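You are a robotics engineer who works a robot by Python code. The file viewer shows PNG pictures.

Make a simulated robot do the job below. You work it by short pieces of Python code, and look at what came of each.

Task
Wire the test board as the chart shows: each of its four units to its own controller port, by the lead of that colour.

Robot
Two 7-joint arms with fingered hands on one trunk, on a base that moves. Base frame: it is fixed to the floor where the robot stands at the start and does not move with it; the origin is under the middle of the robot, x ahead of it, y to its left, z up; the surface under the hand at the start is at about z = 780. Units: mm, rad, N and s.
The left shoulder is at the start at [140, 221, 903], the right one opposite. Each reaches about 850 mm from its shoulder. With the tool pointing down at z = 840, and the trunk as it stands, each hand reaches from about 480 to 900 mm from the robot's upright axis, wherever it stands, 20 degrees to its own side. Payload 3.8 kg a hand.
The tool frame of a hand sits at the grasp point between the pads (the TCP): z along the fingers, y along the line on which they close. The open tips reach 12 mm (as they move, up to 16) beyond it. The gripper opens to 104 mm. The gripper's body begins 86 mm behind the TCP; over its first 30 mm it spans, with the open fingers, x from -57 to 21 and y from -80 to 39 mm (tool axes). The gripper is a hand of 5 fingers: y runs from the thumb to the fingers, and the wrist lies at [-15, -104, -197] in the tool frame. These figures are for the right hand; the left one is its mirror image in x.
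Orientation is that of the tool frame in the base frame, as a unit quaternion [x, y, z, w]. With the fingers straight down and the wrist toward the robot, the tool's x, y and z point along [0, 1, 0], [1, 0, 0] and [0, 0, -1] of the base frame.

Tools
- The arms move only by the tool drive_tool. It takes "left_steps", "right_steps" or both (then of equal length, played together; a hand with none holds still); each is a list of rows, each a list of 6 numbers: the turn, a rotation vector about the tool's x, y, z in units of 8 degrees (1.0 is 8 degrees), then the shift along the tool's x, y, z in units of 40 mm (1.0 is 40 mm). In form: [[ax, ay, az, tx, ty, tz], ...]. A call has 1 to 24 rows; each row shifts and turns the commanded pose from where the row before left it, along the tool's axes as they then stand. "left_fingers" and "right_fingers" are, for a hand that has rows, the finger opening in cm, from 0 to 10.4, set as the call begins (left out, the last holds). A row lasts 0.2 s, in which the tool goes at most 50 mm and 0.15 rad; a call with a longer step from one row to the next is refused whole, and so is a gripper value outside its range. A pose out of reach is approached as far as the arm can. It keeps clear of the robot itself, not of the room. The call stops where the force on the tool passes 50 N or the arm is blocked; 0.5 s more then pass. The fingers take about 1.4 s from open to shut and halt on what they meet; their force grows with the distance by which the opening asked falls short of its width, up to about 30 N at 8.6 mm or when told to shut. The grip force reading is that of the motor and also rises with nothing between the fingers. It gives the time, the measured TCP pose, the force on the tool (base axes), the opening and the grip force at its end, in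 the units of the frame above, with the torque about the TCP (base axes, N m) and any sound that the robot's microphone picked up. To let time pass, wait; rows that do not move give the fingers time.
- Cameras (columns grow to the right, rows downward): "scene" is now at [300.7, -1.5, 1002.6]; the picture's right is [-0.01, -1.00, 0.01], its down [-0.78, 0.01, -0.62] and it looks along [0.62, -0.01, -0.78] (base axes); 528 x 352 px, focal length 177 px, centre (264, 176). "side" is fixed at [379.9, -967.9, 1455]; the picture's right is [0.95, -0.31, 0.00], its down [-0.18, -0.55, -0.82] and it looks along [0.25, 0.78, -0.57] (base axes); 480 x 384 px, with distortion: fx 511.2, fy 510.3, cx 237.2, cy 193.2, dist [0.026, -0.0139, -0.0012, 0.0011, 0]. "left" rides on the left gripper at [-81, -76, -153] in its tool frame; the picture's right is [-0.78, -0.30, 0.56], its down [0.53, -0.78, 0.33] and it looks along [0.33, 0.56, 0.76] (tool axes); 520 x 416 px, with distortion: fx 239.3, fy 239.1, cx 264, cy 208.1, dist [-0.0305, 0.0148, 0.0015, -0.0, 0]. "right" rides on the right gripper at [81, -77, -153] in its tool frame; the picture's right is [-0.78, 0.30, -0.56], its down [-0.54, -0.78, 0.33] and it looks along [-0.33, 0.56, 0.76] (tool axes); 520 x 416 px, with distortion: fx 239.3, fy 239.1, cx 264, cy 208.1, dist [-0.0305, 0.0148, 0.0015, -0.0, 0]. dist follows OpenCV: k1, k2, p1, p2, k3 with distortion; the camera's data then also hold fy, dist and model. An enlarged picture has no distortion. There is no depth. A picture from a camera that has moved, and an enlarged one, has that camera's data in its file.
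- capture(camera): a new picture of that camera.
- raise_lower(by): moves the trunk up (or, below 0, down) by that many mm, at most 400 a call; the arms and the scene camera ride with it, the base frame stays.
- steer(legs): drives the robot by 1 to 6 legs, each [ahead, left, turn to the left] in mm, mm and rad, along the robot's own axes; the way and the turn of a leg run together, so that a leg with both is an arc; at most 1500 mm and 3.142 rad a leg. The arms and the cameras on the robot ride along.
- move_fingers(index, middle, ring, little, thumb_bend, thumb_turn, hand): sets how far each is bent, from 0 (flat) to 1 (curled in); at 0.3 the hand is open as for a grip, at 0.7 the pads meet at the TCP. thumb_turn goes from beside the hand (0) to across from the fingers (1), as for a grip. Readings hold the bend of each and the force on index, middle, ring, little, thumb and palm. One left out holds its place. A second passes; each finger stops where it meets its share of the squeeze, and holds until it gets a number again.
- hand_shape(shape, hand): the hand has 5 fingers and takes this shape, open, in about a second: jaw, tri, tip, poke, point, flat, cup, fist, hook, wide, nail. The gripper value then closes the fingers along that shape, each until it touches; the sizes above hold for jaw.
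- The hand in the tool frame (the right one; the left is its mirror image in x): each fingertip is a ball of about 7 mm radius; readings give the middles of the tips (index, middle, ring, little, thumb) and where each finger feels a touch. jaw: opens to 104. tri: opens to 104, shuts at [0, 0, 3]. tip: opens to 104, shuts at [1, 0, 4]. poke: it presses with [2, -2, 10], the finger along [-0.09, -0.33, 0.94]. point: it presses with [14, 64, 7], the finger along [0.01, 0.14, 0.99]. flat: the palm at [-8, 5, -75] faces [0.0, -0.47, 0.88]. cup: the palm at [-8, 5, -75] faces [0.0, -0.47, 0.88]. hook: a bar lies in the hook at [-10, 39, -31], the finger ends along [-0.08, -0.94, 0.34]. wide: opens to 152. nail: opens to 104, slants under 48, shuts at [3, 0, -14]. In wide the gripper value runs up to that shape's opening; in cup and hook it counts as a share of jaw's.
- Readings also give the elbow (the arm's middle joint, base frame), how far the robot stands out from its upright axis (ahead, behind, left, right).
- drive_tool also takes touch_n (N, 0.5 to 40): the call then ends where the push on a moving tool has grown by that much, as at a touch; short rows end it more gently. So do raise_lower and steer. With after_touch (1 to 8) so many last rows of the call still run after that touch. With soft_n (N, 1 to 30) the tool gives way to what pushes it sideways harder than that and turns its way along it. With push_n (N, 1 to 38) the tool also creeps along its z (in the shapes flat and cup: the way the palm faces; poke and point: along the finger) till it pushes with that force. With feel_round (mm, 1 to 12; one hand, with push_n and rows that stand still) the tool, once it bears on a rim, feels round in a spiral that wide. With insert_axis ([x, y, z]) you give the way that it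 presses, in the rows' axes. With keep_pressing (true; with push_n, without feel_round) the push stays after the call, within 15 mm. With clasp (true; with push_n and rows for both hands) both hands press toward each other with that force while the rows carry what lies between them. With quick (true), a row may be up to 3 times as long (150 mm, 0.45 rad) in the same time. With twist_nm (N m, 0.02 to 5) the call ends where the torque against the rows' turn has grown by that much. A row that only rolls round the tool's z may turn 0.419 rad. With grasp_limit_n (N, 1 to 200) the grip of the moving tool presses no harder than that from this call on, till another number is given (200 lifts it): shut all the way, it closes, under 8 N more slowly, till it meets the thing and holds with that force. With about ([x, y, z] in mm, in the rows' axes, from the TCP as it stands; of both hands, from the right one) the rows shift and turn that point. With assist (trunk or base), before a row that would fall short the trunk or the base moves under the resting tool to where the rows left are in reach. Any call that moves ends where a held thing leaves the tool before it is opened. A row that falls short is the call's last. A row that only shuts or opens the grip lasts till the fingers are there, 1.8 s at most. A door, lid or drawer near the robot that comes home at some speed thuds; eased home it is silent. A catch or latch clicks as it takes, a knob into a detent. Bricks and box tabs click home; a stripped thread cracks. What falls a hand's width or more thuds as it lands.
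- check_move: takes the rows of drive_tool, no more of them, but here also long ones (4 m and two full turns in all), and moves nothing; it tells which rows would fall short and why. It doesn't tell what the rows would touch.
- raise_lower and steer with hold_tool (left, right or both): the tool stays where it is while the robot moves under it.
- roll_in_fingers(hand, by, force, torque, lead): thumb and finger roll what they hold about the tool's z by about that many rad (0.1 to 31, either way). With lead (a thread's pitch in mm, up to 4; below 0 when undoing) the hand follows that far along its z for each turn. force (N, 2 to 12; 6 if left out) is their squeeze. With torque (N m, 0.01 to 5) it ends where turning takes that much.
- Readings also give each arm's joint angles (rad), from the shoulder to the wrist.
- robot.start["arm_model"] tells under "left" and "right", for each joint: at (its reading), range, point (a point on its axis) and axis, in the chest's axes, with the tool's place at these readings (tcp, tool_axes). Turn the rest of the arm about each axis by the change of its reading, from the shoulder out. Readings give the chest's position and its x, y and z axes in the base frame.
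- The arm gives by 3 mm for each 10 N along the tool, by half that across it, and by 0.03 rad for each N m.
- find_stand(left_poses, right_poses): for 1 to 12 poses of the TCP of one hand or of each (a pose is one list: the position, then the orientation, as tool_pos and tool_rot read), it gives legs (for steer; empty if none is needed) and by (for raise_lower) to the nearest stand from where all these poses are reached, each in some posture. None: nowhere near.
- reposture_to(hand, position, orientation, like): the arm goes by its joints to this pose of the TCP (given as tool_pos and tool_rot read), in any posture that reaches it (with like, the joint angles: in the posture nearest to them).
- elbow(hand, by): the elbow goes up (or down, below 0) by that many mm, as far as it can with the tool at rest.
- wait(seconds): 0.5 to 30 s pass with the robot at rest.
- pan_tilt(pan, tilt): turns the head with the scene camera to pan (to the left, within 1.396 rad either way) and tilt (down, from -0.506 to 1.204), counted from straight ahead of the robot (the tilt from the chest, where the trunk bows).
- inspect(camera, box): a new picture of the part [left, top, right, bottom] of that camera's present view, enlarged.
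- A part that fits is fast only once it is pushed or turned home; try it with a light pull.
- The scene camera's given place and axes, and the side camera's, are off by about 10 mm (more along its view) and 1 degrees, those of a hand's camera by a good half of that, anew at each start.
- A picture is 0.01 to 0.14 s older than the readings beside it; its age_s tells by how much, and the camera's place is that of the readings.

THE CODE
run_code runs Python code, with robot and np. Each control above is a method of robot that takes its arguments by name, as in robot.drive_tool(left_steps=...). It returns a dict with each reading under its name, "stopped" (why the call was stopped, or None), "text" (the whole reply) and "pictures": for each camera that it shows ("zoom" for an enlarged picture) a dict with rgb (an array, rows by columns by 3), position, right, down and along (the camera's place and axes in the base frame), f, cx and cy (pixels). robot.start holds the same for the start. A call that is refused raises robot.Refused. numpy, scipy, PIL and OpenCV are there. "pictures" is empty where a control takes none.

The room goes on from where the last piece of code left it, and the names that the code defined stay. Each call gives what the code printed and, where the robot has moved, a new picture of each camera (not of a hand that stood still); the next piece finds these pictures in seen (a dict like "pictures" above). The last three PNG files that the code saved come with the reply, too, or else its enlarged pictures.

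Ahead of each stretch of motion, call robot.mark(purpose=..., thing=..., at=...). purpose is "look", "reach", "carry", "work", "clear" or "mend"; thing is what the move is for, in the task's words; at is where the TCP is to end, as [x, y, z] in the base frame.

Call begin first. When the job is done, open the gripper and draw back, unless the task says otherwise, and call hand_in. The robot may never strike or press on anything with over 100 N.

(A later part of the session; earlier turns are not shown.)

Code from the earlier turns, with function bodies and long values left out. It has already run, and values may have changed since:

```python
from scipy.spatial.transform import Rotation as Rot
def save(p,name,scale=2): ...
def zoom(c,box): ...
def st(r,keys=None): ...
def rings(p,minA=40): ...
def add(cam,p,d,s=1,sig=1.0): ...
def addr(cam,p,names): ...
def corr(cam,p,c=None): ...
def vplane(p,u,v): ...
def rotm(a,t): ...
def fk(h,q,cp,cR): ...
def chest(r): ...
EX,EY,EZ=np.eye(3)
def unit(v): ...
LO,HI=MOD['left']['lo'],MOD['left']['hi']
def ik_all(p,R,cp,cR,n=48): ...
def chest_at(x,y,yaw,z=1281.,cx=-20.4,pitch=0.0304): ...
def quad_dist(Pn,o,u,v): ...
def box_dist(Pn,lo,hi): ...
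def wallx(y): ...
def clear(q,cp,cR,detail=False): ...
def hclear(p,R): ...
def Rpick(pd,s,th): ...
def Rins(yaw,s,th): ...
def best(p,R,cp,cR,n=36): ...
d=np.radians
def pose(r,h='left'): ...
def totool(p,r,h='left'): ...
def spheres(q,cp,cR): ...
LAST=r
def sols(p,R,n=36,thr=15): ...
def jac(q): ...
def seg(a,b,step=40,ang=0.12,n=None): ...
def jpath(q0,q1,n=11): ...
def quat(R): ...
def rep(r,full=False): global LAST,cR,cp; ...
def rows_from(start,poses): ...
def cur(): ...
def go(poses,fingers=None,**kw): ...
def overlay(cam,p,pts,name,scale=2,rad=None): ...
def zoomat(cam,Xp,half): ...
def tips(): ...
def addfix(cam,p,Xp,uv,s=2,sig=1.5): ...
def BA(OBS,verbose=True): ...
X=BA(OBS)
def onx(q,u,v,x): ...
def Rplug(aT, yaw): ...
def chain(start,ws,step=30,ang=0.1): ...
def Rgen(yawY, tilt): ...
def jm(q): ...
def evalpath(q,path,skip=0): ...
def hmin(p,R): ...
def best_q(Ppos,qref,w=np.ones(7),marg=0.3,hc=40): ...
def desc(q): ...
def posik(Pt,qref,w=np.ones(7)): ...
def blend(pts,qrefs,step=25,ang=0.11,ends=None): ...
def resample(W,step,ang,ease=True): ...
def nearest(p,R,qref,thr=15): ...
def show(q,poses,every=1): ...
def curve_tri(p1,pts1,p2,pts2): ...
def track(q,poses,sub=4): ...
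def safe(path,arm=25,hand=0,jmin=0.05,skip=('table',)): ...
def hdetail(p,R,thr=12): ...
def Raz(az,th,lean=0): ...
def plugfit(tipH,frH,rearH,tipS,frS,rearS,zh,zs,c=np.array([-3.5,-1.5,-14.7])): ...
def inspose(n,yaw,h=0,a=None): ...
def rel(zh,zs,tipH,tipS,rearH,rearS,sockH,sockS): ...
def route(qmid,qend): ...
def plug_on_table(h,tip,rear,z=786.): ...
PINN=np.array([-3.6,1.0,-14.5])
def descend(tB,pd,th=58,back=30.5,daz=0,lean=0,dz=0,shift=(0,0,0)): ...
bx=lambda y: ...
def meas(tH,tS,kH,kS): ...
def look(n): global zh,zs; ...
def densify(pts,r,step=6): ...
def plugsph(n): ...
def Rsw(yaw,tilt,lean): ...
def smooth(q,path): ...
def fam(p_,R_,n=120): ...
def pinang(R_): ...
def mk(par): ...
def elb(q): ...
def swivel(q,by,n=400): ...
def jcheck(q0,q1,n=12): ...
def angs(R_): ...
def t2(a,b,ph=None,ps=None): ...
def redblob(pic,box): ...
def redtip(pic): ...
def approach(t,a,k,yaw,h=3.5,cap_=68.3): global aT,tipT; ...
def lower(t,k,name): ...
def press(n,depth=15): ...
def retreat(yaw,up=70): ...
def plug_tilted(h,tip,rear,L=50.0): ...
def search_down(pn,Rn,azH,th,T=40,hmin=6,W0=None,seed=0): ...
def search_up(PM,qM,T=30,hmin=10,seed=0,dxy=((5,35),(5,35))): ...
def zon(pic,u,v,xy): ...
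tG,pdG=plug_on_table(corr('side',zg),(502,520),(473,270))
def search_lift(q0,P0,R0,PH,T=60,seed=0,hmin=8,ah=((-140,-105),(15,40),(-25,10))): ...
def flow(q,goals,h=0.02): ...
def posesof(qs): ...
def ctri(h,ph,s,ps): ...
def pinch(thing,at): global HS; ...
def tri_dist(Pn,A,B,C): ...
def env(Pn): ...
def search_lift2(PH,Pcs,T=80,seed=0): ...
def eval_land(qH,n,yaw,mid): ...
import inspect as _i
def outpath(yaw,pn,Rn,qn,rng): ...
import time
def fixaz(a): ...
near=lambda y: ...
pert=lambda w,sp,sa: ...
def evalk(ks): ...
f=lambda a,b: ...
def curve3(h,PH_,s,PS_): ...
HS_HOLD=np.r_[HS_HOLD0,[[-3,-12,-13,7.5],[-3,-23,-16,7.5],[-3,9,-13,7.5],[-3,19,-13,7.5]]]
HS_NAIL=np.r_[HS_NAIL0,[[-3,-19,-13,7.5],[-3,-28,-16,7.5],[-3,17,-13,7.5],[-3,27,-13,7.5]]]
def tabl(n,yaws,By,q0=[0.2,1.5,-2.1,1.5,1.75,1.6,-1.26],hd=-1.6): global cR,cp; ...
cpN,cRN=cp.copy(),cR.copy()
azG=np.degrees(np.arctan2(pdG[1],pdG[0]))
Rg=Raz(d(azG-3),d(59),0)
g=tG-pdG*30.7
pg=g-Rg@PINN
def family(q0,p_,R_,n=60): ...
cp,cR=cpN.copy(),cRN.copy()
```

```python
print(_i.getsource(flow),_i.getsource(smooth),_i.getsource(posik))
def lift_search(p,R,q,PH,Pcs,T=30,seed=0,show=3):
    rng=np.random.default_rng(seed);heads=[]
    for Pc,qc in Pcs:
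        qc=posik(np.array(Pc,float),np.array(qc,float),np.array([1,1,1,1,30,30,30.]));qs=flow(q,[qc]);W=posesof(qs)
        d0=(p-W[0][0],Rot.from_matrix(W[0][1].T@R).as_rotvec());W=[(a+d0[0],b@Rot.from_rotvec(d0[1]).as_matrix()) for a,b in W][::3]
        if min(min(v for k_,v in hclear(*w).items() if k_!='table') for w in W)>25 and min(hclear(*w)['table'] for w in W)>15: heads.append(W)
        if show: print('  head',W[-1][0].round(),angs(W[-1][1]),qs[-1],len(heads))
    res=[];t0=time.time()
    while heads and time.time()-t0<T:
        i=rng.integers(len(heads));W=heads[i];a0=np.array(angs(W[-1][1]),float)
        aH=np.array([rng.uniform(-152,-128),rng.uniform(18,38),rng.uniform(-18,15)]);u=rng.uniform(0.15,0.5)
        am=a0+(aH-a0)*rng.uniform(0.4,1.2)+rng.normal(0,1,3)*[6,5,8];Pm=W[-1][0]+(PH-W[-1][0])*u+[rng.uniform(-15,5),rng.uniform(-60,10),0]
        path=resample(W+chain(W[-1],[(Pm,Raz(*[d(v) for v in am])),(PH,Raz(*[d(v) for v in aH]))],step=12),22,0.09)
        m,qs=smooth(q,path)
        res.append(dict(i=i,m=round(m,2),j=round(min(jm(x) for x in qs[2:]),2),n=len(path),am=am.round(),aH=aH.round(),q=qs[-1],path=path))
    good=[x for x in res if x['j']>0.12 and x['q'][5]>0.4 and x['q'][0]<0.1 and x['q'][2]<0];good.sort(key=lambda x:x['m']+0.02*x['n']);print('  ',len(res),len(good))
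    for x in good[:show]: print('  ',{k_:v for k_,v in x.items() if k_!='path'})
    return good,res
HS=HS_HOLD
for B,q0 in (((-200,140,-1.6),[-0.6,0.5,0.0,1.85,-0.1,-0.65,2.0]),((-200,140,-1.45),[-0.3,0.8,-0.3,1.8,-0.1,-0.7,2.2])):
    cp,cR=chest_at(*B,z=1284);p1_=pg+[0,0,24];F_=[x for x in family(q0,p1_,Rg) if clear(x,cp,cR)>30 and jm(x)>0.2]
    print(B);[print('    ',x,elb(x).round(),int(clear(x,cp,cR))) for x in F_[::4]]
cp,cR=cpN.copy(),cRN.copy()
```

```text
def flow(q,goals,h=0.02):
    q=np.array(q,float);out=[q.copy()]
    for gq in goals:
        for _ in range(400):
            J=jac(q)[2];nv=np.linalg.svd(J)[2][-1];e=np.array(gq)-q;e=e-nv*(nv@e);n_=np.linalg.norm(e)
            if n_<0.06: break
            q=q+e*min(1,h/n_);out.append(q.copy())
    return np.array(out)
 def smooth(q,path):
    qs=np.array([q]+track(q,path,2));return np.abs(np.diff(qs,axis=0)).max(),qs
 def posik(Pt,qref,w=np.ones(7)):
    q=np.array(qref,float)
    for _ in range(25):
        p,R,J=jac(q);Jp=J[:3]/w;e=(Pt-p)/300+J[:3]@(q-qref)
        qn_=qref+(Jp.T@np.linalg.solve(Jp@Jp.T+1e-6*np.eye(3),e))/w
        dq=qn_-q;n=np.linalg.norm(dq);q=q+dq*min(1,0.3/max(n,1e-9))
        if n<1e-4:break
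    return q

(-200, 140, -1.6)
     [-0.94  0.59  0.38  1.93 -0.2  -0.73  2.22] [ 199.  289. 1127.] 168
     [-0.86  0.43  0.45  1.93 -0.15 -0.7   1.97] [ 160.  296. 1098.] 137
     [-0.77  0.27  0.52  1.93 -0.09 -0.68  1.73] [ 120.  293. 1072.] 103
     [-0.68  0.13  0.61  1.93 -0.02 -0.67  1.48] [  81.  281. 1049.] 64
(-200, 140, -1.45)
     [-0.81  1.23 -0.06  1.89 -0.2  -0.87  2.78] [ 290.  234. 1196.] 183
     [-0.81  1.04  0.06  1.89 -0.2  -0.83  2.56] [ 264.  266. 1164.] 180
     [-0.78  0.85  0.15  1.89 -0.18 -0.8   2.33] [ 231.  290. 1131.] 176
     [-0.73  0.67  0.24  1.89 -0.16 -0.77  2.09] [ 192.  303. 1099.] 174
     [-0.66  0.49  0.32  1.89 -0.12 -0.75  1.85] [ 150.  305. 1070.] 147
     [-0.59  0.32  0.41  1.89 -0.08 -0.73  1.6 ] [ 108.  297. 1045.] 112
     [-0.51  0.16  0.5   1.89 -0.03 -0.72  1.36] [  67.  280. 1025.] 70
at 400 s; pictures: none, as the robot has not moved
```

```python
out_={}
for B,q0,PH in (((-200,140,-1.6),[-0.86,0.43,0.45,1.93,-0.15,-0.7,1.97],[321,-384,1236]),((-255,140,-1.45),[-0.6,0.85,0.05,1.75,-0.1,-0.75,2.25],[335,-305,1236])):
    cp,cR=chest_at(*B,z=1284);p1_=pg+[0,0,24];q1=track(posik(p1_,np.array(q0)),[(p1_,Rg)],30)[-1];print(B,q1)
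    dy=-384-PH[1]
    Pcs=[([335,-330-dy,930],[-0.1,1.75,-0.85,1.55,0.7,0,2.1]),([335,-280-dy,930],[-0.4,1.6,-0.55,1.7,0.6,0,2.1]),([330,-250-dy,900],[-0.5,1.3,-0.35,1.7,0.5,0,2.0]),([330,-260-dy,960],[-0.5,1.6,-0.4,1.8,0.5,0,2.3])]
    out_[B]=lift_search(p1_,Rg,q1,np.array(PH,float),Pcs,T=50,show=4)
cp,cR=cpN.copy(),cRN.copy()
```

```text
(-200, 140, -1.6) [-0.86  0.43  0.45  1.93 -0.15 -0.7   1.97]
  head [ 327. -334.  927.] (-131, 47, 7) [-0.01  1.65 -0.67  1.55  0.75 -0.01  2.04] 1
  head [ 315. -285.  917.] (-143, 64, 5) [-0.27  1.9  -0.58  1.69  0.72 -0.02  1.95] 2
  head [ 319. -253.  893.] (-151, 72, 6) [-0.35  1.9  -0.57  1.7   0.6  -0.02  1.87] 3
  head [ 322. -264.  953.] (-143, 70, 7) [-0.26  2.11 -0.65  1.81  0.75 -0.02  2.02] 4
   326 122
   {'i': np.int64(1), 'm': np.float64(0.17), 'j': np.float64(0.16), 'n': 36, 'am': array([-133.,   41.,    7.]), 'aH': array([-132.,   29.,    9.]), 'q': array([-0.07,  2.41, -0.64,  1.63,  0.97,  0.48,  2.69])}
   {'i': np.int64(1), 'm': np.float64(0.17), 'j': np.float64(0.21), 'n': 36, 'am': array([-147.,   47.,   10.]), 'aH': array([-146.,   34.,    1.]), 'q': array([-0.16,  2.35, -0.6 ,  1.46,  0.82,  0.69,  2.57])}
   {'i': np.int64(1), 'm': np.float64(0.17), 'j': np.float64(0.15), 'n': 36, 'am': array([-135.,   26.,    8.]), 'aH': array([-132.,   33.,    5.]), 'q': array([-0.05,  2.42, -0.63,  1.66,  0.93,  0.4 ,  2.64])}
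   {'i': np.int64(1), 'm': np.float64(0.17), 'j': np.float64(0.21), 'n': 36, 'am': array([-143.,   48.,   -5.]), 'aH': array([-136.,   31.,    5.]), 'q': array([-0.04,  2.36, -0.62,  1.61,  0.86,  0.47,  2.65])}
(-255, 140, -1.45) [-0.76  0.9   0.22  1.75 -0.07 -0.67  2.26]
  head [ 330. -254.  927.] (-123, 46, 7) [-0.01  1.64 -0.67  1.56  0.69 -0.    2.11] 1
  head [ 325. -205.  921.] (-133, 64, 5) [-0.29  1.9  -0.56  1.68  0.56 -0.01  2.12] 2
  head [ 322. -174.  894.] (-142, 72, 5) [-0.37  1.9  -0.55  1.68  0.45 -0.01  2.04] 3
  head [ 321. -186.  951.] (-134, 69, 7) [-0.28  2.1  -0.62  1.79  0.57 -0.02  2.21] 4
   403 183
   {'i': np.int64(0), 'm': np.float64(0.14), 'j': np.float64(0.21), 'n': 29, 'am': array([-138.,   38.,    1.]), 'aH': array([-135.,   38.,    1.]), 'q': array([-0.11,  2.36, -0.57,  1.52,  0.71,  0.56,  2.65])}
   {'i': np.int64(1), 'm': np.float64(0.15), 'j': np.float64(0.21), 'n': 29, 'am': array([-130.,   41.,    7.]), 'aH': array([-132.,   29.,    9.]), 'q': array([-0.12,  2.32, -0.58,  1.49,  0.76,  0.63,  2.79])}
   {'i': np.int64(1), 'm': np.float64(0.15), 'j': np.float64(0.32), 'n': 29, 'am': array([-143.,   47.,   10.]), 'aH': array([-146.,   34.,    1.]), 'q': array([-0.23,  2.25, -0.47,  1.29,  0.62,  0.84,  2.66])}
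   {'i': np.int64(1), 'm': np.float64(0.15), 'j': np.float64(0.23), 'n': 29, 'am': array([-136.,   26.,    8.]), 'aH': array([-132.,   33.,    5.]), 'q': array([-0.08,  2.33, -0.57,  1.53,  0.7 ,  0.55,  2.75])}
at 400 s; pictures: none, as the robot has not moved
```

```python
print(LAST.get('right_tool_pos'),LAST.get('right_elbow'))
HS=HS_NAIL;p,R=cur();q=np.array(LAST['left_joint angles']);e=np.array([np.cos(d(-45)),np.sin(d(-45)),0])
W0=chain((p,R),[(p-e*9+[0,0,6],R),(p-e*16+[0,0,26],R),(p-e*17+[0,1,52],rotm(EZ,d(-3))@R),(p-e*14+[3,0,84],rotm(EZ,d(-6))@R)],step=7)
for w,x in zip(W0,track(q,W0)): print(w[0].round(),int(clear(x,cp,cR)),{k_:v for k_,v in hclear(*w).items() if v<22})
q3=track(q,W0)[-1];rng=np.random.default_rng(0);res=[];t0=time.time()
while time.time()-t0<70:
    PT=np.array([rng.uniform(660,700),rng.uniform(-470,-390),rng.uniform(1110,1135)]);qT=posik(PT,np.array([0.0,2.3,-1.3,1.75,1.3,0.9,rng.uniform(0.6,1.6)]))
    Pm=np.array([rng.uniform(735,765),rng.uniform(-370,-320),rng.uniform(990,1040)]);u=rng.uniform(0.3,0.6);qm=posik(Pm,q3*(1-u)+qT*u+rng.normal(0,0.06,7))
    B=blend([W0[-1][0],Pm,PT],[q3,qm,qT],step=8,ang=0.04,ends=(W0[-1][1],None));B=resample([W0[-1]]+B,28,0.125,ease=False)
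    Hc=[hclear(*w) for w in B];hw=min(min(h[k_] for k_ in('wall','chart','gusset')) for h in Hc[2:]);hb=min(min(h[k_] for k_ in('blue','red','yellow')) for h in Hc)
    low=(HS[:,:3]@B[-1][1].T+B[-1][0])[:,2]-HS[:,3]
    if hw<25 or hb<8 or low.min()<1085: continue
    m,qs=smooth(q3,B);ca=min(clear(x,cp,cR) for x in qs[3:])
    res.append(dict(m=round(m,2),j=round(min(jm(x) for x in qs),2),arm=int(ca),hw=hw,hb=hb,n=len(B),PT=PT.round(),low=int(low.min()),q=qs[-1],path=B))
res=[x for x in res if x['j']>0.12];res.sort(key=lambda x:x['m']+0.01*x['n']-0.003*min(x['arm'],40)-0.1*x['q'][6]);print(len(res))
for x in res[:8]: print({k_:v for k_,v in x.items() if k_!='path'})
```

```text
[-324.3, -673.4, 1353.5] [-364.4, -266.2, 1427.4]
[ 708. -315.  838.] 23 {'gusset': 21, 'table': 9, 'board': 11, 'red': 10, 'blue': 5}
[ 705. -312.  841.] 21 {'gusset': 19, 'table': 12, 'board': 14, 'red': 14, 'blue': 8}
[ 704. -311.  846.] 20 {'gusset': 19, 'table': 17, 'board': 19, 'red': 14, 'blue': 10}
[ 703. -310.  851.] 20 {'gusset': 20, 'red': 15, 'blue': 13}
[ 701. -308.  856.] 21 {'gusset': 20, 'red': 16, 'blue': 15}
[ 700. -307.  861.] 20 {'gusset': 20, 'red': 18, 'blue': 16}
[ 700. -307.  868.] 19 {'red': 19, 'blue': 15}
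[ 700. -306.  874.] 19 {'blue': 14}
[ 700. -306.  881.] 20 {'blue': 14}
[ 699. -305.  887.] 22 {'blue': 13}
[ 700. -306.  894.] 25 {'blue': 12}
[ 701. -307.  900.] 29 {'blue': 11}
[ 702. -307.  906.] 29 {'blue': 12}
[ 703. -308.  913.] 31 {'blue': 14}
[ 705. -309.  919.] 33 {'blue': 17}
0
at 400 s; pictures: none, as the robot has not moved
```

```python
print(hw,hb,low.min(),PT,qT,angs(B[-1][1]))
for w,x in zip(B,track(q3,B)): print(w[0].round(),angs(w[1]),int(clear(x,cp,cR)),{k_:v for k_,v in hclear(*w).items() if v<40},x)
```

```text
46 25 1127.3562424772028 [ 694.37 -400.18 1126.89] [-0.02  2.66 -1.63  1.99  1.08  1.17  0.68] (-188, 76, -14)
[ 718. -310.  934.] (-230, 27, -4) 53 {'chart': 39, 'blue': 25} [ 0.08  1.78 -2.08  1.65  1.49  1.69 -1.1 ]
[ 730. -313.  950.] (-228, 33, -6) 77 {'blue': 39} [ 0.07  1.87 -2.04  1.66  1.44  1.62 -0.93]
[ 740. -316.  966.] (-225, 39, -8) 103 {} [ 0.04  1.95 -1.99  1.68  1.4   1.56 -0.76]
[ 746. -320.  982.] (-222, 45, -10) 127 {} [ 0.01  2.03 -1.94  1.7   1.36  1.5  -0.6 ]
[ 748. -325.  999.] (-218, 50, -11) 131 {} [-0.02  2.11 -1.9   1.72  1.33  1.46 -0.43]
[ 747. -331. 1016.] (-214, 55, -12) 128 {} [-0.06  2.18 -1.85  1.75  1.31  1.43 -0.27]
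[ 745. -339. 1034.] (-210, 60, -13) 127 {} [-0.11  2.26 -1.8   1.79  1.29  1.4  -0.11]
[ 741. -349. 1053.] (-205, 65, -13) 129 {} [-0.15  2.33 -1.76  1.82  1.28  1.38  0.05]
[ 734. -361. 1074.] (-200, 69, -13) 133 {} [-0.2   2.42 -1.72  1.86  1.28  1.36  0.21]
[ 723. -374. 1093.] (-195, 73, -13) 140 {} [-0.24  2.5  -1.68  1.9   1.28  1.36  0.36]
[ 710. -387. 1111.] (-191, 75, -14) 149 {} [-0.46  2.56 -1.64  1.95  1.4   1.5   0.45]
[ 694. -400. 1127.] (-188, 76, -14) 151 {} [-1.15  2.57 -1.59  1.96  2.18  2.01  0.7 ]
at 400 s; pictures: none, as the robot has not moved
```

```python
res=[];t0=time.time();qTr=np.array([-0.21,2.36,-0.88,1.76,1.33,0.67,1.9])
while time.time()-t0<90:
    PT=np.array([rng.uniform(650,730),rng.uniform(-640,-400),rng.uniform(1085,1125)]);u=rng.uniform(0.2,1.0);qT=posik(PT,q3*(1-u)+qTr*u+rng.normal(0,0.1,7),np.array([1,4,1,1,1,1,1.]))
    if jm(qT)<0.2: continue
    Pm=np.array([rng.uniform(735,760),-310+0.3*(PT[1]+310),rng.uniform(985,1020)]);u=rng.uniform(0.3,0.55);qm=posik(Pm,q3*(1-u)+qT*u+rng.normal(0,0.05,7))
    B=blend([W0[-1][0],Pm,PT],[q3,qm,qT],step=8,ang=0.04,ends=(W0[-1][1],None));B=resample([W0[-1]]+B,30,0.13,ease=False)
    Hc=[hclear(*w) for w in B];hw=min(min(h[k_] for k_ in('wall','chart','gusset')) for h in Hc[2:]);hb=min(min(h[k_] for k_ in('blue','red','yellow')) for h in Hc)
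    low=(HS[:,:3]@B[-1][1].T+B[-1][0])[:,2]-HS[:,3]
    if hw<25 or hb<8 or low.min()<1082: continue
    m,qs=smooth(q3,B);ca=min(clear(x,cp,cR) for x in qs[3:])
    res.append(dict(m=round(m,2),j=round(min(jm(x) for x in qs),2),arm=int(ca),hw=hw,hb=hb,n=len(B),PT=PT.round(),low=int(low.min()),q=qs[-1],path=B))
print(len(res));res=[x for x in res if x['j']>0.12];res.sort(key=lambda x:x['m']+0.01*x['n']-0.003*min(x['arm'],40)-0.06*x['q'][6]);print(len(res))
for x in res[:8]: print({k_:v for k_,v in x.items() if k_!='path'})
```

```text
87
86
{'m': np.float64(0.13), 'j': np.float64(0.25), 'arm': 81, 'hw': 62, 'hb': 25, 'n': 13, 'PT': array([ 710., -601., 1120.]), 'low': 1096, 'q': array([ 0.11,  2.19, -1.27,  1.7 ,  1.37,  1.2 ,  0.3 ])}
{'m': np.float64(0.17), 'j': np.float64(0.25), 'arm': 71, 'hw': 38, 'hb': 21, 'n': 17, 'PT': array([ 687., -615., 1115.]), 'low': 1106, 'q': array([-0.17,  2.24, -1.08,  1.57,  1.24,  1.1 ,  1.61])}
{'m': np.float64(0.16), 'j': np.float64(0.25), 'arm': 71, 'hw': 26, 'hb': 29, 'n': 12, 'PT': array([ 694., -585., 1112.]), 'low': 1090, 'q': array([ 0.13,  2.22, -1.33,  1.83,  1.52,  1.16,  0.6 ])}
{'m': np.float64(0.16), 'j': np.float64(0.23), 'arm': 71, 'hw': 35, 'hb': 23, 'n': 12, 'PT': array([ 730., -441., 1109.]), 'low': 1083, 'q': array([ 0.11,  2.16, -1.75,  1.69,  1.46,  1.69,  0.55])}
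{'m': np.float64(0.15), 'j': np.float64(0.25), 'arm': 80, 'hw': 64, 'hb': 26, 'n': 14, 'PT': array([ 694., -638., 1112.]), 'low': 1093, 'q': array([ 0.03,  2.19, -1.11,  1.68,  1.37,  1.  ,  0.71])}
{'m': np.float64(0.16), 'j': np.float64(0.25), 'arm': 67, 'hw': 30, 'hb': 24, 'n': 18, 'PT': array([ 691., -588., 1113.]), 'low': 1091, 'q': array([ 0.03,  2.17, -1.27,  1.69,  1.41,  1.14,  1.54])}
{'m': np.float64(0.17), 'j': np.float64(0.25), 'arm': 78, 'hw': 45, 'hb': 20, 'n': 16, 'PT': array([ 676., -616., 1119.]), 'low': 1110, 'q': array([-0.03,  2.25, -1.14,  1.72,  1.36,  1.03,  1.36])}
{'m': np.float64(0.15), 'j': np.float64(0.25), 'arm': 76, 'hw': 44, 'hb': 27, 'n': 13, 'PT': array([ 718., -618., 1106.]), 'low': 1084, 'q': array([ 0.11,  2.15, -1.23,  1.7 ,  1.48,  1.07,  0.51])}
at 400 s; pictures: none, as the robot has not moved
```

```python
BG=(-250,120,-1.43);c0,R0=cp.copy(),cR.copy()
cp,cR=chest_at(*BG,z=1286);ph=pg+[-3,-3,90]
F_=[x for x in family([-0.6,1.2,-0.1,1.8,-0.1,-0.6,2.5],ph,Rg) if clear(x,cp,cR)>30 and jm(x)>0.2]
for x in F_[::3]: print(x,elb(x).round(),track(x,seg((ph,Rg),(pg,Rg),10))[-1])
qh=min(F_,key=lambda x:abs(x[1]-1.35))
for i in (3,0,2):
    print(i,res[i]['q']);jcheck(res[i]['q'],qh,10)
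cp,cR=c0,R0
```

```text
[-0.32  0.01  0.79  1.98  0.21 -0.91  0.85] [ -15.  214. 1003.] [-0.29  0.01  0.75  1.69  0.21 -0.65  0.81]
[-0.42  0.12  0.71  1.98  0.21 -0.89  1.01] [  12.  243. 1016.] [-0.37  0.1   0.66  1.69  0.17 -0.63  0.99]
[-0.51  0.23  0.65  1.98  0.2  -0.86  1.19] [  40.  268. 1033.] [-0.44  0.2   0.58  1.69  0.13 -0.61  1.18]
[-0.6   0.36  0.59  1.98  0.19 -0.83  1.36] [  70.  286. 1054.] [-0.5   0.3   0.5   1.69  0.08 -0.6   1.37]
[-0.69  0.48  0.55  1.98  0.17 -0.81  1.54] [  99.  299. 1079.] [-0.56  0.41  0.42  1.69  0.03 -0.59  1.56]
[-0.78  0.6   0.51  1.98  0.14 -0.79  1.72] [ 128.  305. 1105.] [-0.61  0.52  0.35  1.69 -0.02 -0.59  1.75]
[-0.86  0.73  0.48  1.98  0.12 -0.77  1.9 ] [ 156.  305. 1134.] [-0.66  0.64  0.28  1.69 -0.08 -0.6   1.95]
3 [ 0.11  2.16 -1.75  1.69  1.46  1.69  0.55]
   [ 394.   23. 1108.] (-157, -8) hand scanner 157 wall 455 arm 203 el [ 228.  185. 1422.]
   [ 330.  -33. 1018.] (-165, 4) hand scanner 146 wall 487 arm 202 el [ 246.  167. 1386.]
   [253. -71. 948.] (-170, 16) hand scanner 159 wall 521 arm 199 el [ 259.  157. 1348.]
   [178. -96. 898.] (-171, 24) hand table 124 wall 563 arm 220 el [ 265.  154. 1309.]
   [ 116. -118.  866.] (-169, 28) hand table 127 wall 606 arm 198 el [ 265.  158. 1271.]
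   [  77. -140.  847.] (-165, 30) hand table 139 wall 642 arm 195 el [ 260.  169. 1236.]
   [  66. -164.  836.] (-157, 28) hand table 142 wall 665 arm 200 el [ 251.  187. 1206.]
   [  89. -185.  831.] (-146, 24) hand table 125 wall 672 arm 209 el [ 237.  211. 1182.]
   [ 146. -194.  832.] (-132, 18) hand table 92 wall 655 arm 217 el [ 219.  239. 1165.]
   [ 232. -175.  841.] (-114, 12) hand table 62 wall 589 arm 224 el [ 197.  270. 1155.]
   [ 335. -116.  866.] (-94, 8) hand table 90 wall 499 arm 208 el [ 173.  302. 1153.]
0 [ 0.11  2.19 -1.27  1.7   1.37  1.2   0.3 ]
   [ 401. -139. 1118.] (-164, -29) hand chart 186 wall 444 arm 240 el [ 225.  171. 1431.]
   [ 332. -173. 1036.] (-174, -17) hand chart 185 wall 475 arm 249 el [ 244.  155. 1396.]
   [ 262. -192.  973.] (-179, -6) hand table 183 wall 513 arm 250 el [ 257.  145. 1358.]
   [ 201. -202.  927.] (179, 2) hand table 163 wall 554 arm 256 el [ 265.  143. 1318.]
   [ 154. -209.  897.] (-177, 9) hand table 145 wall 592 arm 243 el [ 266.  149. 1280.]
   [ 127. -216.  877.] (-171, 13) hand table 141 wall 622 arm 230 el [ 262.  162. 1244.]
   [ 123. -222.  865.] (-161, 15) hand table 131 wall 641 arm 230 el [ 253.  181. 1213.]
   [ 144. -223.  857.] (-148, 15) hand table 110 wall 649 arm 229 el [ 240.  207. 1187.]
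   [ 190. -211.  853.] (-132, 13) hand table 84 wall 616 arm 230 el [ 221.  236. 1168.]
   [ 257. -178.  854.] (-114, 10) hand table 77 wall 569 arm 225 el [ 199.  269. 1156.]
   [ 335. -116.  866.] (-94, 8) hand table 90 wall 499 arm 208 el [ 173.  302. 1153.]
2 [ 0.13  2.22 -1.33  1.83  1.52  1.16  0.6 ]
   [ 382. -125. 1111.] (-156, -5) hand chart 186 wall 456 arm 237 el [ 219.  176. 1439.]
   [ 307. -163. 1034.] (-165, 3) hand chart 192 wall 505 arm 247 el [ 240.  158. 1404.]
   [ 232. -183.  975.] (-169, 11) hand table 197 wall 541 arm 256 el [ 255.  146. 1366.]
   [ 168. -193.  933.] (-170, 17) hand table 164 wall 579 arm 259 el [ 264.  143. 1325.]
   [ 121. -201.  905.] (-169, 21) hand table 158 wall 615 arm 238 el [ 266.  148. 1286.]
   [  95. -210.  887.] (-163, 23) hand table 160 wall 642 arm 228 el [ 263.  160. 1249.]
   [  94. -219.  874.] (-155, 22) hand table 151 wall 658 arm 230 el [ 254.  179. 1216.]
   [ 120. -223.  864.] (-144, 20) hand table 128 wall 662 arm 237 el [ 241.  205. 1189.]
   [ 173. -214.  858.] (-129, 16) hand table 93 wall 631 arm 235 el [ 222.  235. 1168.]
   [ 248. -182.  856.] (-113, 12) hand table 77 wall 576 arm 225 el [ 199.  268. 1156.]
   [ 335. -116.  866.] (-94, 8) hand table 90 wall 499 arm 208 el [ 173.  302. 1153.]
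at 400 s; pictures: none, as the robot has not moved
```

```python
upB=res[3]['path'];p,R=cur();out1=resample([(p,R)]+W0,14,0.08,ease=False);print(len(out1),len(upB))
safe(out1+upB,arm=17,hand=3)
robot.mark(purpose='clear',thing="blue lead's second plug in port 2",at=[float(v) for v in W0[-1][0]])
r=go([(p,R)]*2,fingers=2.4)
r=go(out1)
if not r['stopped']:
    robot.mark(purpose='reach',thing="green lead's plug",at=[float(v) for v in pg])
    r=go(upB)
save(zoom('side',[235,150,415,384]),'/tmp/a.png');zs=zoomat('side',X['p2']+[0,-20,20],40);save(zs,'/tmp/b.png')
```

```text
7 12
check: rows 19 arm 20 hand 9 jm 0.23 err 0.0 q_end [ 0.11  2.16 -1.75  1.69  1.46  1.69  0.55]
t 401.7 stop None | p [ 710.1 -318.9  835.4] F [0.3, 0.5, -0.9] w 24.3 g 0.1 ff [0.0, 0.0, 0.0, 0.0, 0.1, 0.0]
   q [ 0.09  1.42 -2.1   1.42  1.78  1.73 -1.25] el [619.9, -259.6, 1216.0] chart 25 hand blue 3 chest [ 114.1 -215.6 1286.6]
    {"left joints allow a turn about the tool's z of": [1.396, -3.316]}
t 403.6 stop None | p [ 706.5 -310.2  918.4] F [0.3, 0.4, 1.4] w 24.4 g 0.0 ff [0.0, 0.0, 0.0, 0.1, 0.0, 0.0]
   q [ 0.07  1.69 -2.09  1.63  1.55  1.75 -1.27] el [625.2, -254.4, 1290.6] chart 35 hand blue 15 chest [ 114.1 -215.6 1286.6]
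    {"left joints allow a turn about the tool's z of": [1.571, -0.349]}
t 406.6 stop None | p [ 726.7 -437.4 1108.7] F [0.1, 0.0, 0.6] w 24.4 g 0.1 ff [0.1, 0.1, 0.0, 0.1, 0.0, 0.0]
   q [ 0.09  2.16 -1.76  1.7   1.47  1.71  0.54] el [591.6, -254.4, 1421.1] wall 112 hand wall 80 chest [ 114.1 -215.7 1286.6]
    {"left joints allow a turn about the tool's z of": [3.491, -1.396]}
at 407 s; pictures: scene, left, side, a.png, b.png
```

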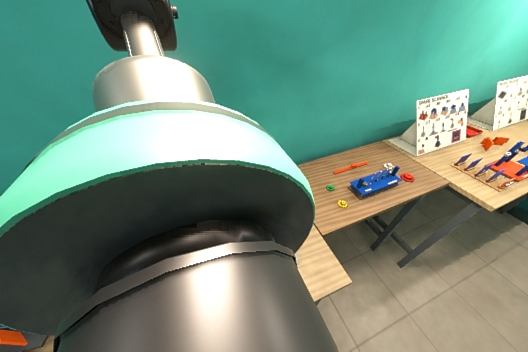

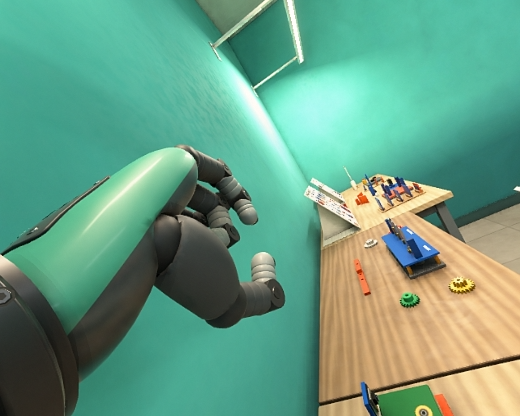

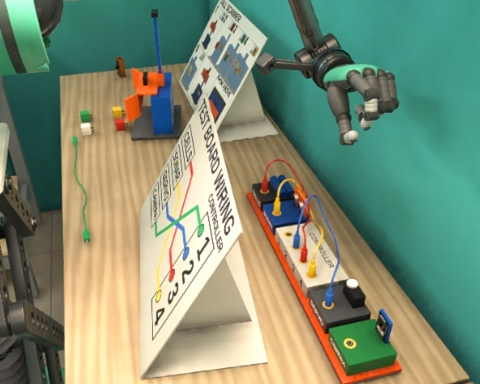

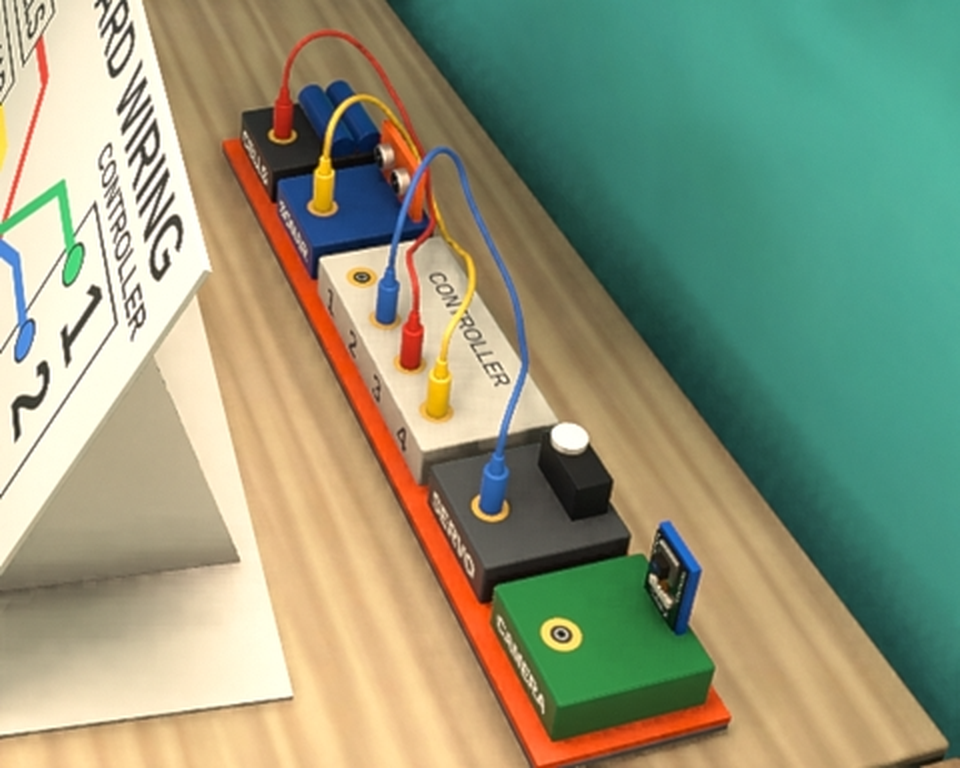

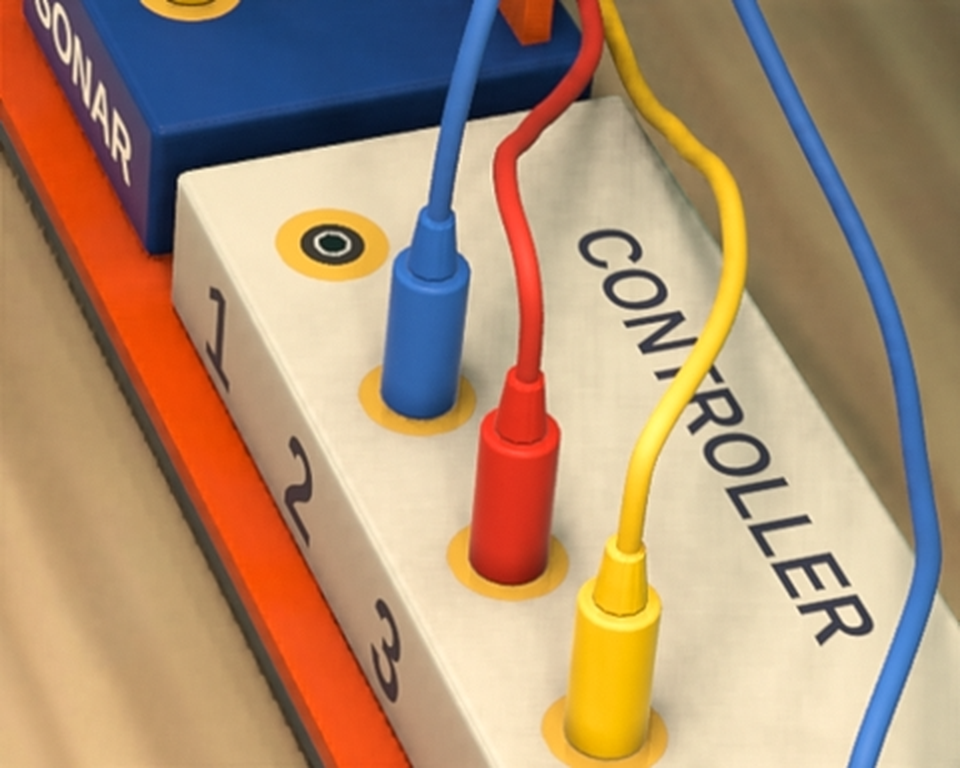

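```python
s=corr('side',zs)
for nm,tp_,rg in (('p2',(436,218),(417,398)),('p3',(526,377),(508,563)),('p4',(627,548),(605,733))): print(nm,zon(s,*tp_,X[nm]),zon(s,*rg,X[nm]))
def legs_to(B):
    x0,y0,hd=LAST['robot x, y, heading'];turn=B[2]-hd;hm=hd+turn/2;f2_=np.array([np.cos(hm),np.sin(hm)]);l2_=np.array([-f2_[1],f2_[0]]);dv=np.array(B[:2])-[x0,y0]
    k_=1 if abs(turn)<1e-6 else (turn/2)/np.sin(turn/2)
    return [[float(dv@f2_*k_),float(dv@l2_*k_),float(turn)]]
legs=legs_to(BG);print(legs)
q=np.array(LAST['left_joint angles']);B0=np.array(LAST['robot x, y, heading']);mn=999
for B_ in np.linspace(B0,BG,12):
    c1,R1_=chest_at(*B_,z=cp[2]);P_,R_=fk('left',q,c1,R1_)[:2];hh=hclear(P_,R_);kh=min(hh,key=hh.get);ca=clear(q,c1,R1_);print(B_.round(2),P_.round(),kh,hh[kh],int(ca));mn=min(mn,ca,hh[kh])
assert mn>28
r=robot.steer(legs=legs);rep(r);print(LAST['robot x, y, heading'])
save(zoom('side',[50,120,130,260]),'/tmp/a.png')
```

```text
p2 [ 707.11 -310.71  855.33] [ 706.57 -310.43  819.35]
p3 [ 704.88 -348.33  855.28] [ 704.87 -348.32  818.61]
p4 [ 703.24 -386.28  855.15] [ 703.06 -386.18  819.08]
[[-381.3472467600771, -340.0842057782579, 0.16400000000000015]]
[ 111.5  -240.3    -1.59] [ 730. -436. 1108.] wall 78 112
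[  78.64 -207.55   -1.58] [ 700. -394. 1108.] chart 78 142
[  45.77 -174.79   -1.56] [ 669. -352. 1108.] chart 71 119
[  12.91 -142.04   -1.55] [ 639. -310. 1108.] chart 60 103
[ -19.95 -109.28   -1.53] [ 609. -268. 1108.] chart 35 101
[-52.82 -76.53  -1.52] [ 578. -225. 1108.] chart 33 119
[-85.68 -43.77  -1.5 ] [ 547. -183. 1108.] chart 56 151
[-118.55  -11.02   -1.49] [ 516. -141. 1108.] chart 82 192
[-151.41   21.74   -1.47] [ 485.  -99. 1108.] chart 105 214
[-184.27   54.49   -1.46] [ 454.  -57. 1108.] chart 142 198
[-217.14   87.25   -1.44] [ 423.  -14. 1108.] scanner 148 195
[-250.    120.     -1.43] [ 392.   28. 1108.] scanner 158 204
t 410.2 stop None | p [ 388.3   23.  1109.9] F [-0.2, -0.8, 0.5] w 24.4 g 0.0 ff [0.0, 0.1, 0.0, 0.0, 0.0, 0.0]
   q [ 0.1   2.15 -1.76  1.69  1.47  1.72  0.54] el [228.8, 180.9, 1420.1] scanner 207 hand scanner 160 chest [-253.9  140.6 1285.7]
[-246.7, 120.1, -1.436]
at 410 s; pictures: scene, right, left, side, a.png
```

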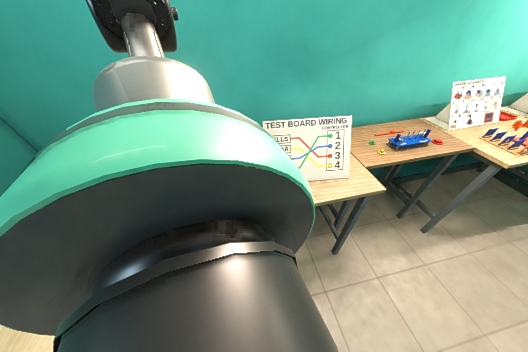

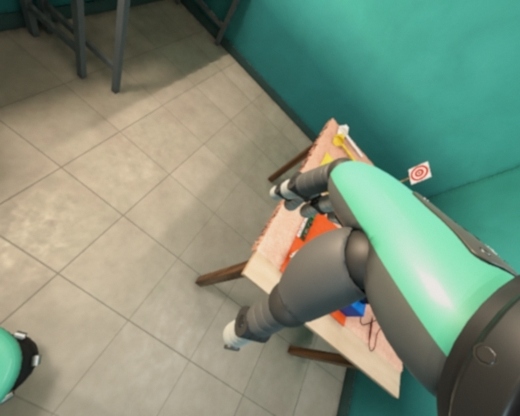

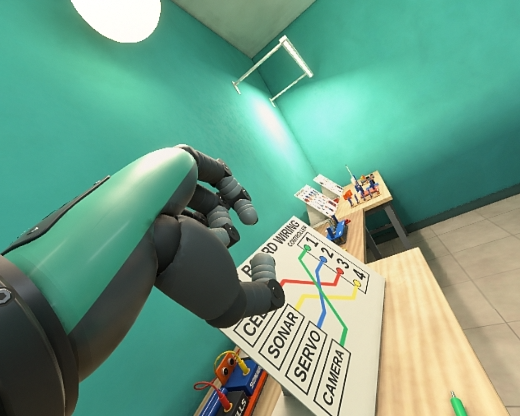

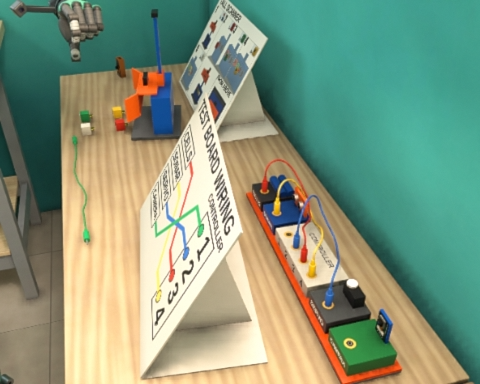

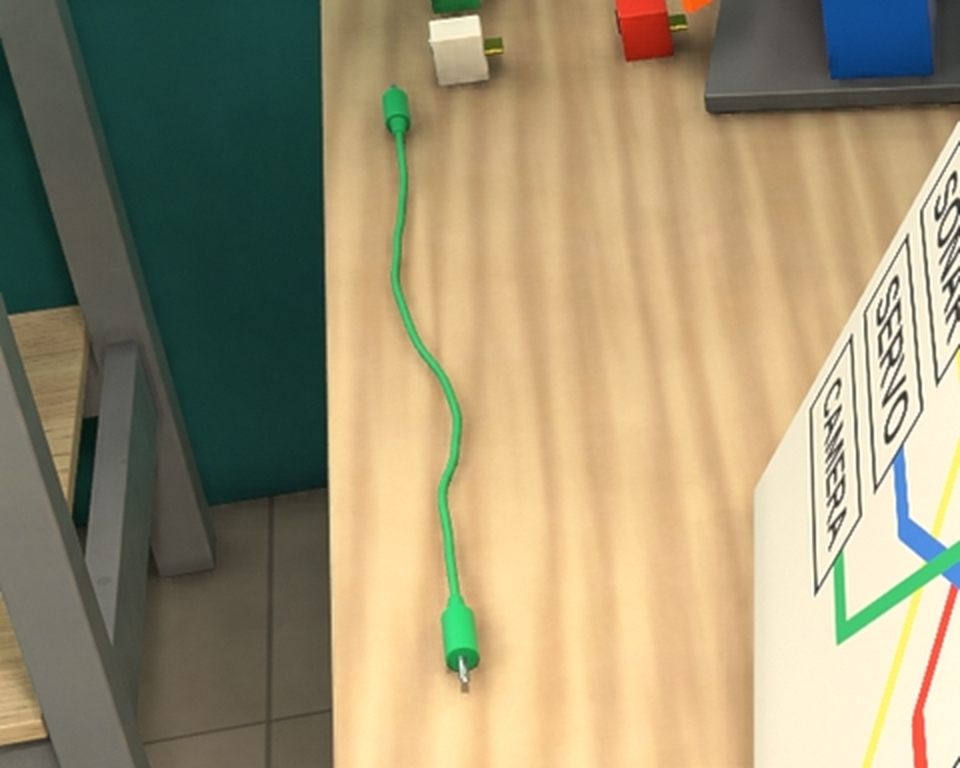

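```python
cpN,cRN=cp.copy(),cR.copy();ph=pg+[-3,-3,85]
F_=[x for x in family([-0.8,0.7,0.45,1.95,0.1,-0.77,1.9],ph,Rg) if clear(x,cp,cR)>30 and jm(x)>0.1]
for x in F_[::2]: print(x,elb(x).round(),track(x,seg((ph,Rg),(pg,Rg),10))[-1])
qh=min(F_,key=lambda x:abs(x[0]+0.86));print(qh);jcheck(np.array(LAST['left_joint angles']),qh,12)
```

```text
[-1.04  0.95  0.47  1.96  0.04 -0.74  2.24] [ 197.  289. 1185.] [-0.74  0.87  0.16  1.69 -0.16 -0.62  2.32]
[-0.97  0.87  0.47  1.96  0.07 -0.74  2.12] [ 182.  296. 1166.] [-0.72  0.78  0.21  1.69 -0.13 -0.6   2.18]
[-0.91  0.79  0.47  1.96  0.09 -0.75  2.  ] [ 166.  301. 1148.] [-0.69  0.7   0.26  1.69 -0.1  -0.6   2.05]
[-0.85  0.7   0.49  1.96  0.12 -0.76  1.88] [ 149.  303. 1129.] [-0.66  0.62  0.3   1.69 -0.06 -0.59  1.92]
[-0.8   0.62  0.5   1.96  0.14 -0.77  1.76] [ 131.  304. 1110.] [-0.63  0.54  0.35  1.69 -0.03 -0.59  1.79]
[-0.74  0.54  0.53  1.96  0.16 -0.78  1.64] [ 112.  301. 1093.] [-0.6   0.47  0.4   1.69  0.01 -0.59  1.66]
[-0.69  0.46  0.55  1.96  0.17 -0.79  1.52] [  93.  296. 1075.] [-0.56  0.4   0.44  1.69  0.04 -0.59  1.53]
[-0.63  0.38  0.59  1.96  0.19 -0.81  1.4 ] [  73.  287. 1059.] [-0.52  0.33  0.49  1.68  0.08 -0.59  1.4 ]
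[-0.57  0.3   0.62  1.96  0.2  -0.83  1.28] [  54.  277. 1045.] [-0.48  0.26  0.54  1.68  0.11 -0.6   1.27]
[-0.51  0.22  0.66  1.96  0.21 -0.84  1.16] [  34.  263. 1031.] [-0.44  0.19  0.6   1.68  0.14 -0.61  1.15]
[-0.45  0.14  0.71  1.96  0.21 -0.86  1.05] [  16.  247. 1020.] [-0.39  0.12  0.65  1.68  0.17 -0.62  1.02]
[-0.38  0.07  0.76  1.96  0.22 -0.88  0.93] [  -2.  229. 1010.] [-0.34  0.06  0.71  1.68  0.2  -0.63  0.9 ]
[-0.31 -0.    0.81  1.96  0.22 -0.9   0.82] [ -19.  209. 1003.] [-0.28 -0.    0.78  1.68  0.22 -0.65  0.78]
[ 1.08 -0.27  2.02  1.96 -0.   -1.07 -0.7 ] [ -47. -118. 1130.] [ 0.93 -0.2   2.08  1.69  0.17 -0.93 -0.8 ]
[ 1.16 -0.22  2.09  1.96 -0.02 -1.07 -0.8 ] [ -34. -130. 1150.] [ 1.   -0.15  2.16  1.69  0.15 -0.95 -0.89]
[ 1.25 -0.17  2.17  1.96 -0.04 -1.07 -0.9 ] [ -18. -139. 1170.] [ 1.07 -0.1   2.24  1.69  0.13 -0.96 -0.99]
[ 1.33 -0.11  2.23  1.96 -0.06 -1.06 -1.  ] [  -2. -146. 1190.] [ 1.14 -0.04  2.31  1.69  0.1  -0.97 -1.08]
[ 1.41 -0.05  2.3   1.96 -0.08 -1.06 -1.11] [  17. -150. 1211.] [ 1.2   0.02  2.39  1.69  0.08 -0.97 -1.18]
[ 1.48  0.02  2.35  1.96 -0.11 -1.05 -1.21] [  36. -150. 1231.] [ 1.26  0.09  2.46  1.69  0.05 -0.98 -1.28]
[-0.85  0.7   0.49  1.96  0.12 -0.76  1.88]
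   [ 388.   22. 1109.] (-157, -8) hand scanner 160 wall 460 arm 207 el [ 226.  180. 1421.]
   [ 335.  -28. 1031.] (-165, 2) hand scanner 148 wall 488 arm 205 el [ 243.  166. 1389.]
   [270. -65. 967.] (-169, 12) hand scanner 152 wall 515 arm 196 el [ 254.  157. 1355.]
   [204. -93. 919.] (-172, 20) hand table 137 wall 551 arm 214 el [ 261.  152. 1320.]
   [ 143. -115.  887.] (-173, 26) hand table 131 wall 589 arm 203 el [ 263.  153. 1286.]
   [  94. -136.  866.] (-172, 29) hand table 137 wall 626 arm 192 el [ 261.  159. 1253.]
   [  63. -158.  853.] (-168, 30) hand table 148 wall 655 arm 193 el [ 255.  169. 1222.]
   [  53. -181.  846.] (-162, 30) hand table 158 wall 674 arm 194 el [ 245.  184. 1195.]
   [  67. -202.  842.] (-153, 27) hand table 146 wall 682 arm 204 el [ 231.  203. 1172.]
   [ 106. -214.  840.] (-142, 23) hand table 120 wall 677 arm 213 el [ 215.  226. 1153.]
   [ 168. -210.  841.] (-128, 18) hand table 83 wall 637 arm 218 el [ 196.  250. 1139.]
   [ 248. -179.  846.] (-112, 13) hand table 67 wall 577 arm 207 el [ 174.  276. 1131.]
   [ 335. -116.  861.] (-94, 8) hand table 85 wall 499 arm 190 el [ 149.  303. 1129.]
at 410 s; pictures: none, as the robot has not moved
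```

```python
q=np.array(LAST['left_joint angles']);p,R=cur()
def dev(q0,q1):
    a_=fk('left',q0,cp,cR)[0];b_=fk('left',q1,cp,cR)[0];o=[];hc=[]
    for t in np.linspace(0,1,15):
        qq=q0+(q1-q0)*t;P_,R_=fk('left',qq,cp,cR)[:2];u=np.clip((P_-a_)@(b_-a_)/((b_-a_)@(b_-a_)),0,1);o.append((np.linalg.norm(P_-a_-u*(b_-a_)),P_[2]));hc.append(min(min(hclear(P_,R_).values()),clear(qq,cp,cR)))
    o=np.array(o);return o[:,0].max(),min(a_[2],b_[2])-o[:,1].min(),min(hc)
rng=np.random.default_rng(0);res=[];t0=time.time()
while time.time()-t0<80:
    PHv=pg+[rng.uniform(-40,5),rng.uniform(-70,-5),rng.uniform(70,140)];aH=(azG-3+rng.uniform(-35,0),59+rng.uniform(-10,12),rng.uniform(-10,12));RHv=Raz(*[d(v) for v in aH])
    u=rng.uniform(0,1);q0=np.array([-0.85,0.9,0.3,1.9,0.1,-0.7,2.1])*(1-u)+u*np.array([-0.5,1.8,-0.4,1.8,0.3,-0.3,2.5])
    qv=track(posik(PHv,q0),[(PHv,RHv)],20)[-1]
    if jm(qv)<0.2 or qv[5]>-0.28 or np.linalg.norm(fk('left',qv,cp,cR)[0]-PHv)>1: continue
    dv_,sink,hc=dev(q,qv)
    if dv_>215 or sink>35 or hc<50: continue
    path=resample([(PHv,RHv)]+chain((PHv,RHv),[(pg+[0,0,40],Rg),(pg,Rg)],step=10),22,0.09);m,qs=smooth(qv,path)
    res.append(dict(dev=int(dv_),sink=int(sink),hc=int(hc),m=round(m,2),j=round(min(jm(x) for x in qs),2),n=len(path),P=PHv.round(),a=np.round(aH),qv=qv,qe=qs[-1],PR=(PHv,RHv)))
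print(len(res));ok=[x for x in res if x['j']>0.2 and x['qe'][5]<0];ok.sort(key=lambda x:x['m']+0.015*x['n']+0.004*max(x['dev'],160))
for x in ok[:10]: print({k_:v for k_,v in x.items() if k_!='PR'})
```

```text
67
{'dev': 184, 'sink': 32, 'hc': 50, 'm': np.float64(0.06), 'j': np.float64(0.21), 'n': 11, 'P': array([ 320., -177.,  847.]), 'a': array([-127.,   70.,   -7.]), 'qv': array([-0.94,  1.22,  0.31,  1.78,  0.07, -0.43,  1.9 ]), 'qe': array([-0.71,  0.76,  0.22,  1.69, -0.12, -0.6 ,  2.14])}
{'dev': 209, 'sink': 33, 'hc': 53, 'm': np.float64(0.06), 'j': np.float64(0.3), 'n': 8, 'P': array([ 343., -182.,  864.]), 'a': array([-99.,  56.,   2.]), 'qv': array([-0.81,  1.07,  0.33,  1.8 ,  0.22, -0.64,  2.12]), 'qe': array([-0.72,  0.79,  0.2 ,  1.69, -0.14, -0.61,  2.2 ])}
{'dev': 214, 'sink': 26, 'hc': 54, 'm': np.float64(0.09), 'j': np.float64(0.24), 'n': 7, 'P': array([ 313., -158.,  857.]), 'a': array([-95.,  53.,  10.]), 'qv': array([-0.91,  0.99,  0.4 ,  1.89,  0.27, -0.64,  2.19]), 'qe': array([-0.73,  0.81,  0.19,  1.69, -0.14, -0.61,  2.22])}
{'dev': 146, 'sink': 11, 'hc': 81, 'm': np.float64(0.29), 'j': np.float64(0.31), 'n': 10, 'P': array([ 341., -158.,  884.]), 'a': array([-127.,   49.,    0.]), 'qv': array([-0.79,  0.82,  0.58,  1.64,  1.58, -0.42,  0.3 ]), 'qe': array([-0.46,  0.23,  0.57,  1.68,  0.13, -0.6 ,  1.22])}
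{'dev': 145, 'sink': 7, 'hc': 55, 'm': np.float64(0.32), 'j': np.float64(0.23), 'n': 10, 'P': array([ 311., -121.,  846.]), 'a': array([-126.,   50.,    3.]), 'qv': array([-0.89,  0.77,  0.53,  1.68,  1.6 , -0.34,  0.27]), 'qe': array([-0.45,  0.21,  0.58,  1.68,  0.13, -0.6 ,  1.19])}
at 410 s; pictures: none, as the robot has not moved
```

```python
def evh(v):
    PHv=pg+v[:3];RHv=Raz(*[d(x) for x in v[3:6]]);qv=track(posik(PHv,v[6:]),[(PHv,RHv)],20)[-1]
    if np.linalg.norm(fk('left',qv,cp,cR)[0]-PHv)>1: return None
    dv_,sink,hc=dev(q,qv)
    path=resample([(PHv,RHv)]+chain((PHv,RHv),[(pg+[0,0,40],Rg),(pg,Rg)],step=10),22,0.09);m,qs=smooth(qv,path);j=min(jm(x) for x in qs)
    c=m+0.004*np.linalg.norm(v[:2])+0.012*len(path)+0.02*max(0,dv_-180)+0.02*max(0,sink-30)+0.02*max(0,60-hc)+3*max(0,0.22-j)+3*max(0,qv[5]+0.3)+(qs[-1][5]>0)+0.01*max(0,70-v[2])+1.0*max(0,0.6-qs[-1][1])
    return dict(c=round(c,3),dev=int(dv_),sink=int(sink),hc=int(hc),m=round(m,2),j=round(j,2),n=len(path),P=PHv.round(),a=v[3:6].round(),qv=qv,qe=qs[-1],PR=(PHv,RHv),v=np.r_[v[:6],qv])
x=ok[0];bst=evh(np.r_[x['P']-pg,x['a'],x['qv']]);t0=time.time()
while time.time()-t0<90:
    y=evh(bst['v']+rng.normal(0,1,13)*np.r_[6,8,8,4,3,3,[0.06]*7]*rng.choice([0.4,1,2]))
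    if y and y['c']<bst['c']: bst=y
print({k_:v for k_,v in bst.items() if k_ not in('PR','v')});jcheck(q,bst['qv'],10)
```

```text
{'c': np.float64(0.471), 'dev': 177, 'sink': 27, 'hc': 61, 'm': np.float64(0.08), 'j': np.float64(0.22), 'n': 10, 'P': array([ 322., -177.,  854.]), 'a': array([-126.,   70.,   -5.]), 'qv': array([-0.94,  1.19,  0.36,  1.79,  0.27, -0.45,  1.7 ]), 'qe': array([-0.67,  0.65,  0.28,  1.69, -0.08, -0.59,  1.97])}
   [ 388.   22. 1109.] (-157, -8) hand scanner 160 wall 460 arm 207 el [ 226.  180. 1421.]
   [ 343.  -30. 1037.] (-165, 0) hand scanner 153 wall 479 arm 211 el [ 241.  162. 1396.]
   [289. -67. 975.] (-171, 8) hand scanner 155 wall 497 arm 203 el [ 251.  150. 1368.]
   [235. -94. 926.] (-174, 14) hand table 146 wall 522 arm 216 el [ 259.  142. 1340.]
   [ 190. -115.  888.] (-174, 17) hand table 115 wall 550 arm 228 el [ 263.  141. 1311.]
   [ 158. -134.  860.] (-173, 18) hand table 105 wall 576 arm 212 el [ 264.  145. 1285.]
   [ 145. -154.  841.] (-169, 16) hand table 100 wall 596 arm 206 el [ 262.  154. 1261.]
   [ 154. -174.  830.] (-162, 13) hand table 86 wall 607 arm 206 el [ 258.  168. 1240.]
   [ 187. -189.  827.] (-153, 8) hand table 66 wall 606 arm 212 el [ 252.  186. 1223.]
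   [ 245. -193.  834.] (-141, 2) hand table 64 wall 565 arm 221 el [ 244.  208. 1212.]
   [ 322. -177.  854.] (-126, -2) hand table 77 wall 505 arm 236 el [ 234.  232. 1205.]
at 410 s; pictures: none, as the robot has not moved
```

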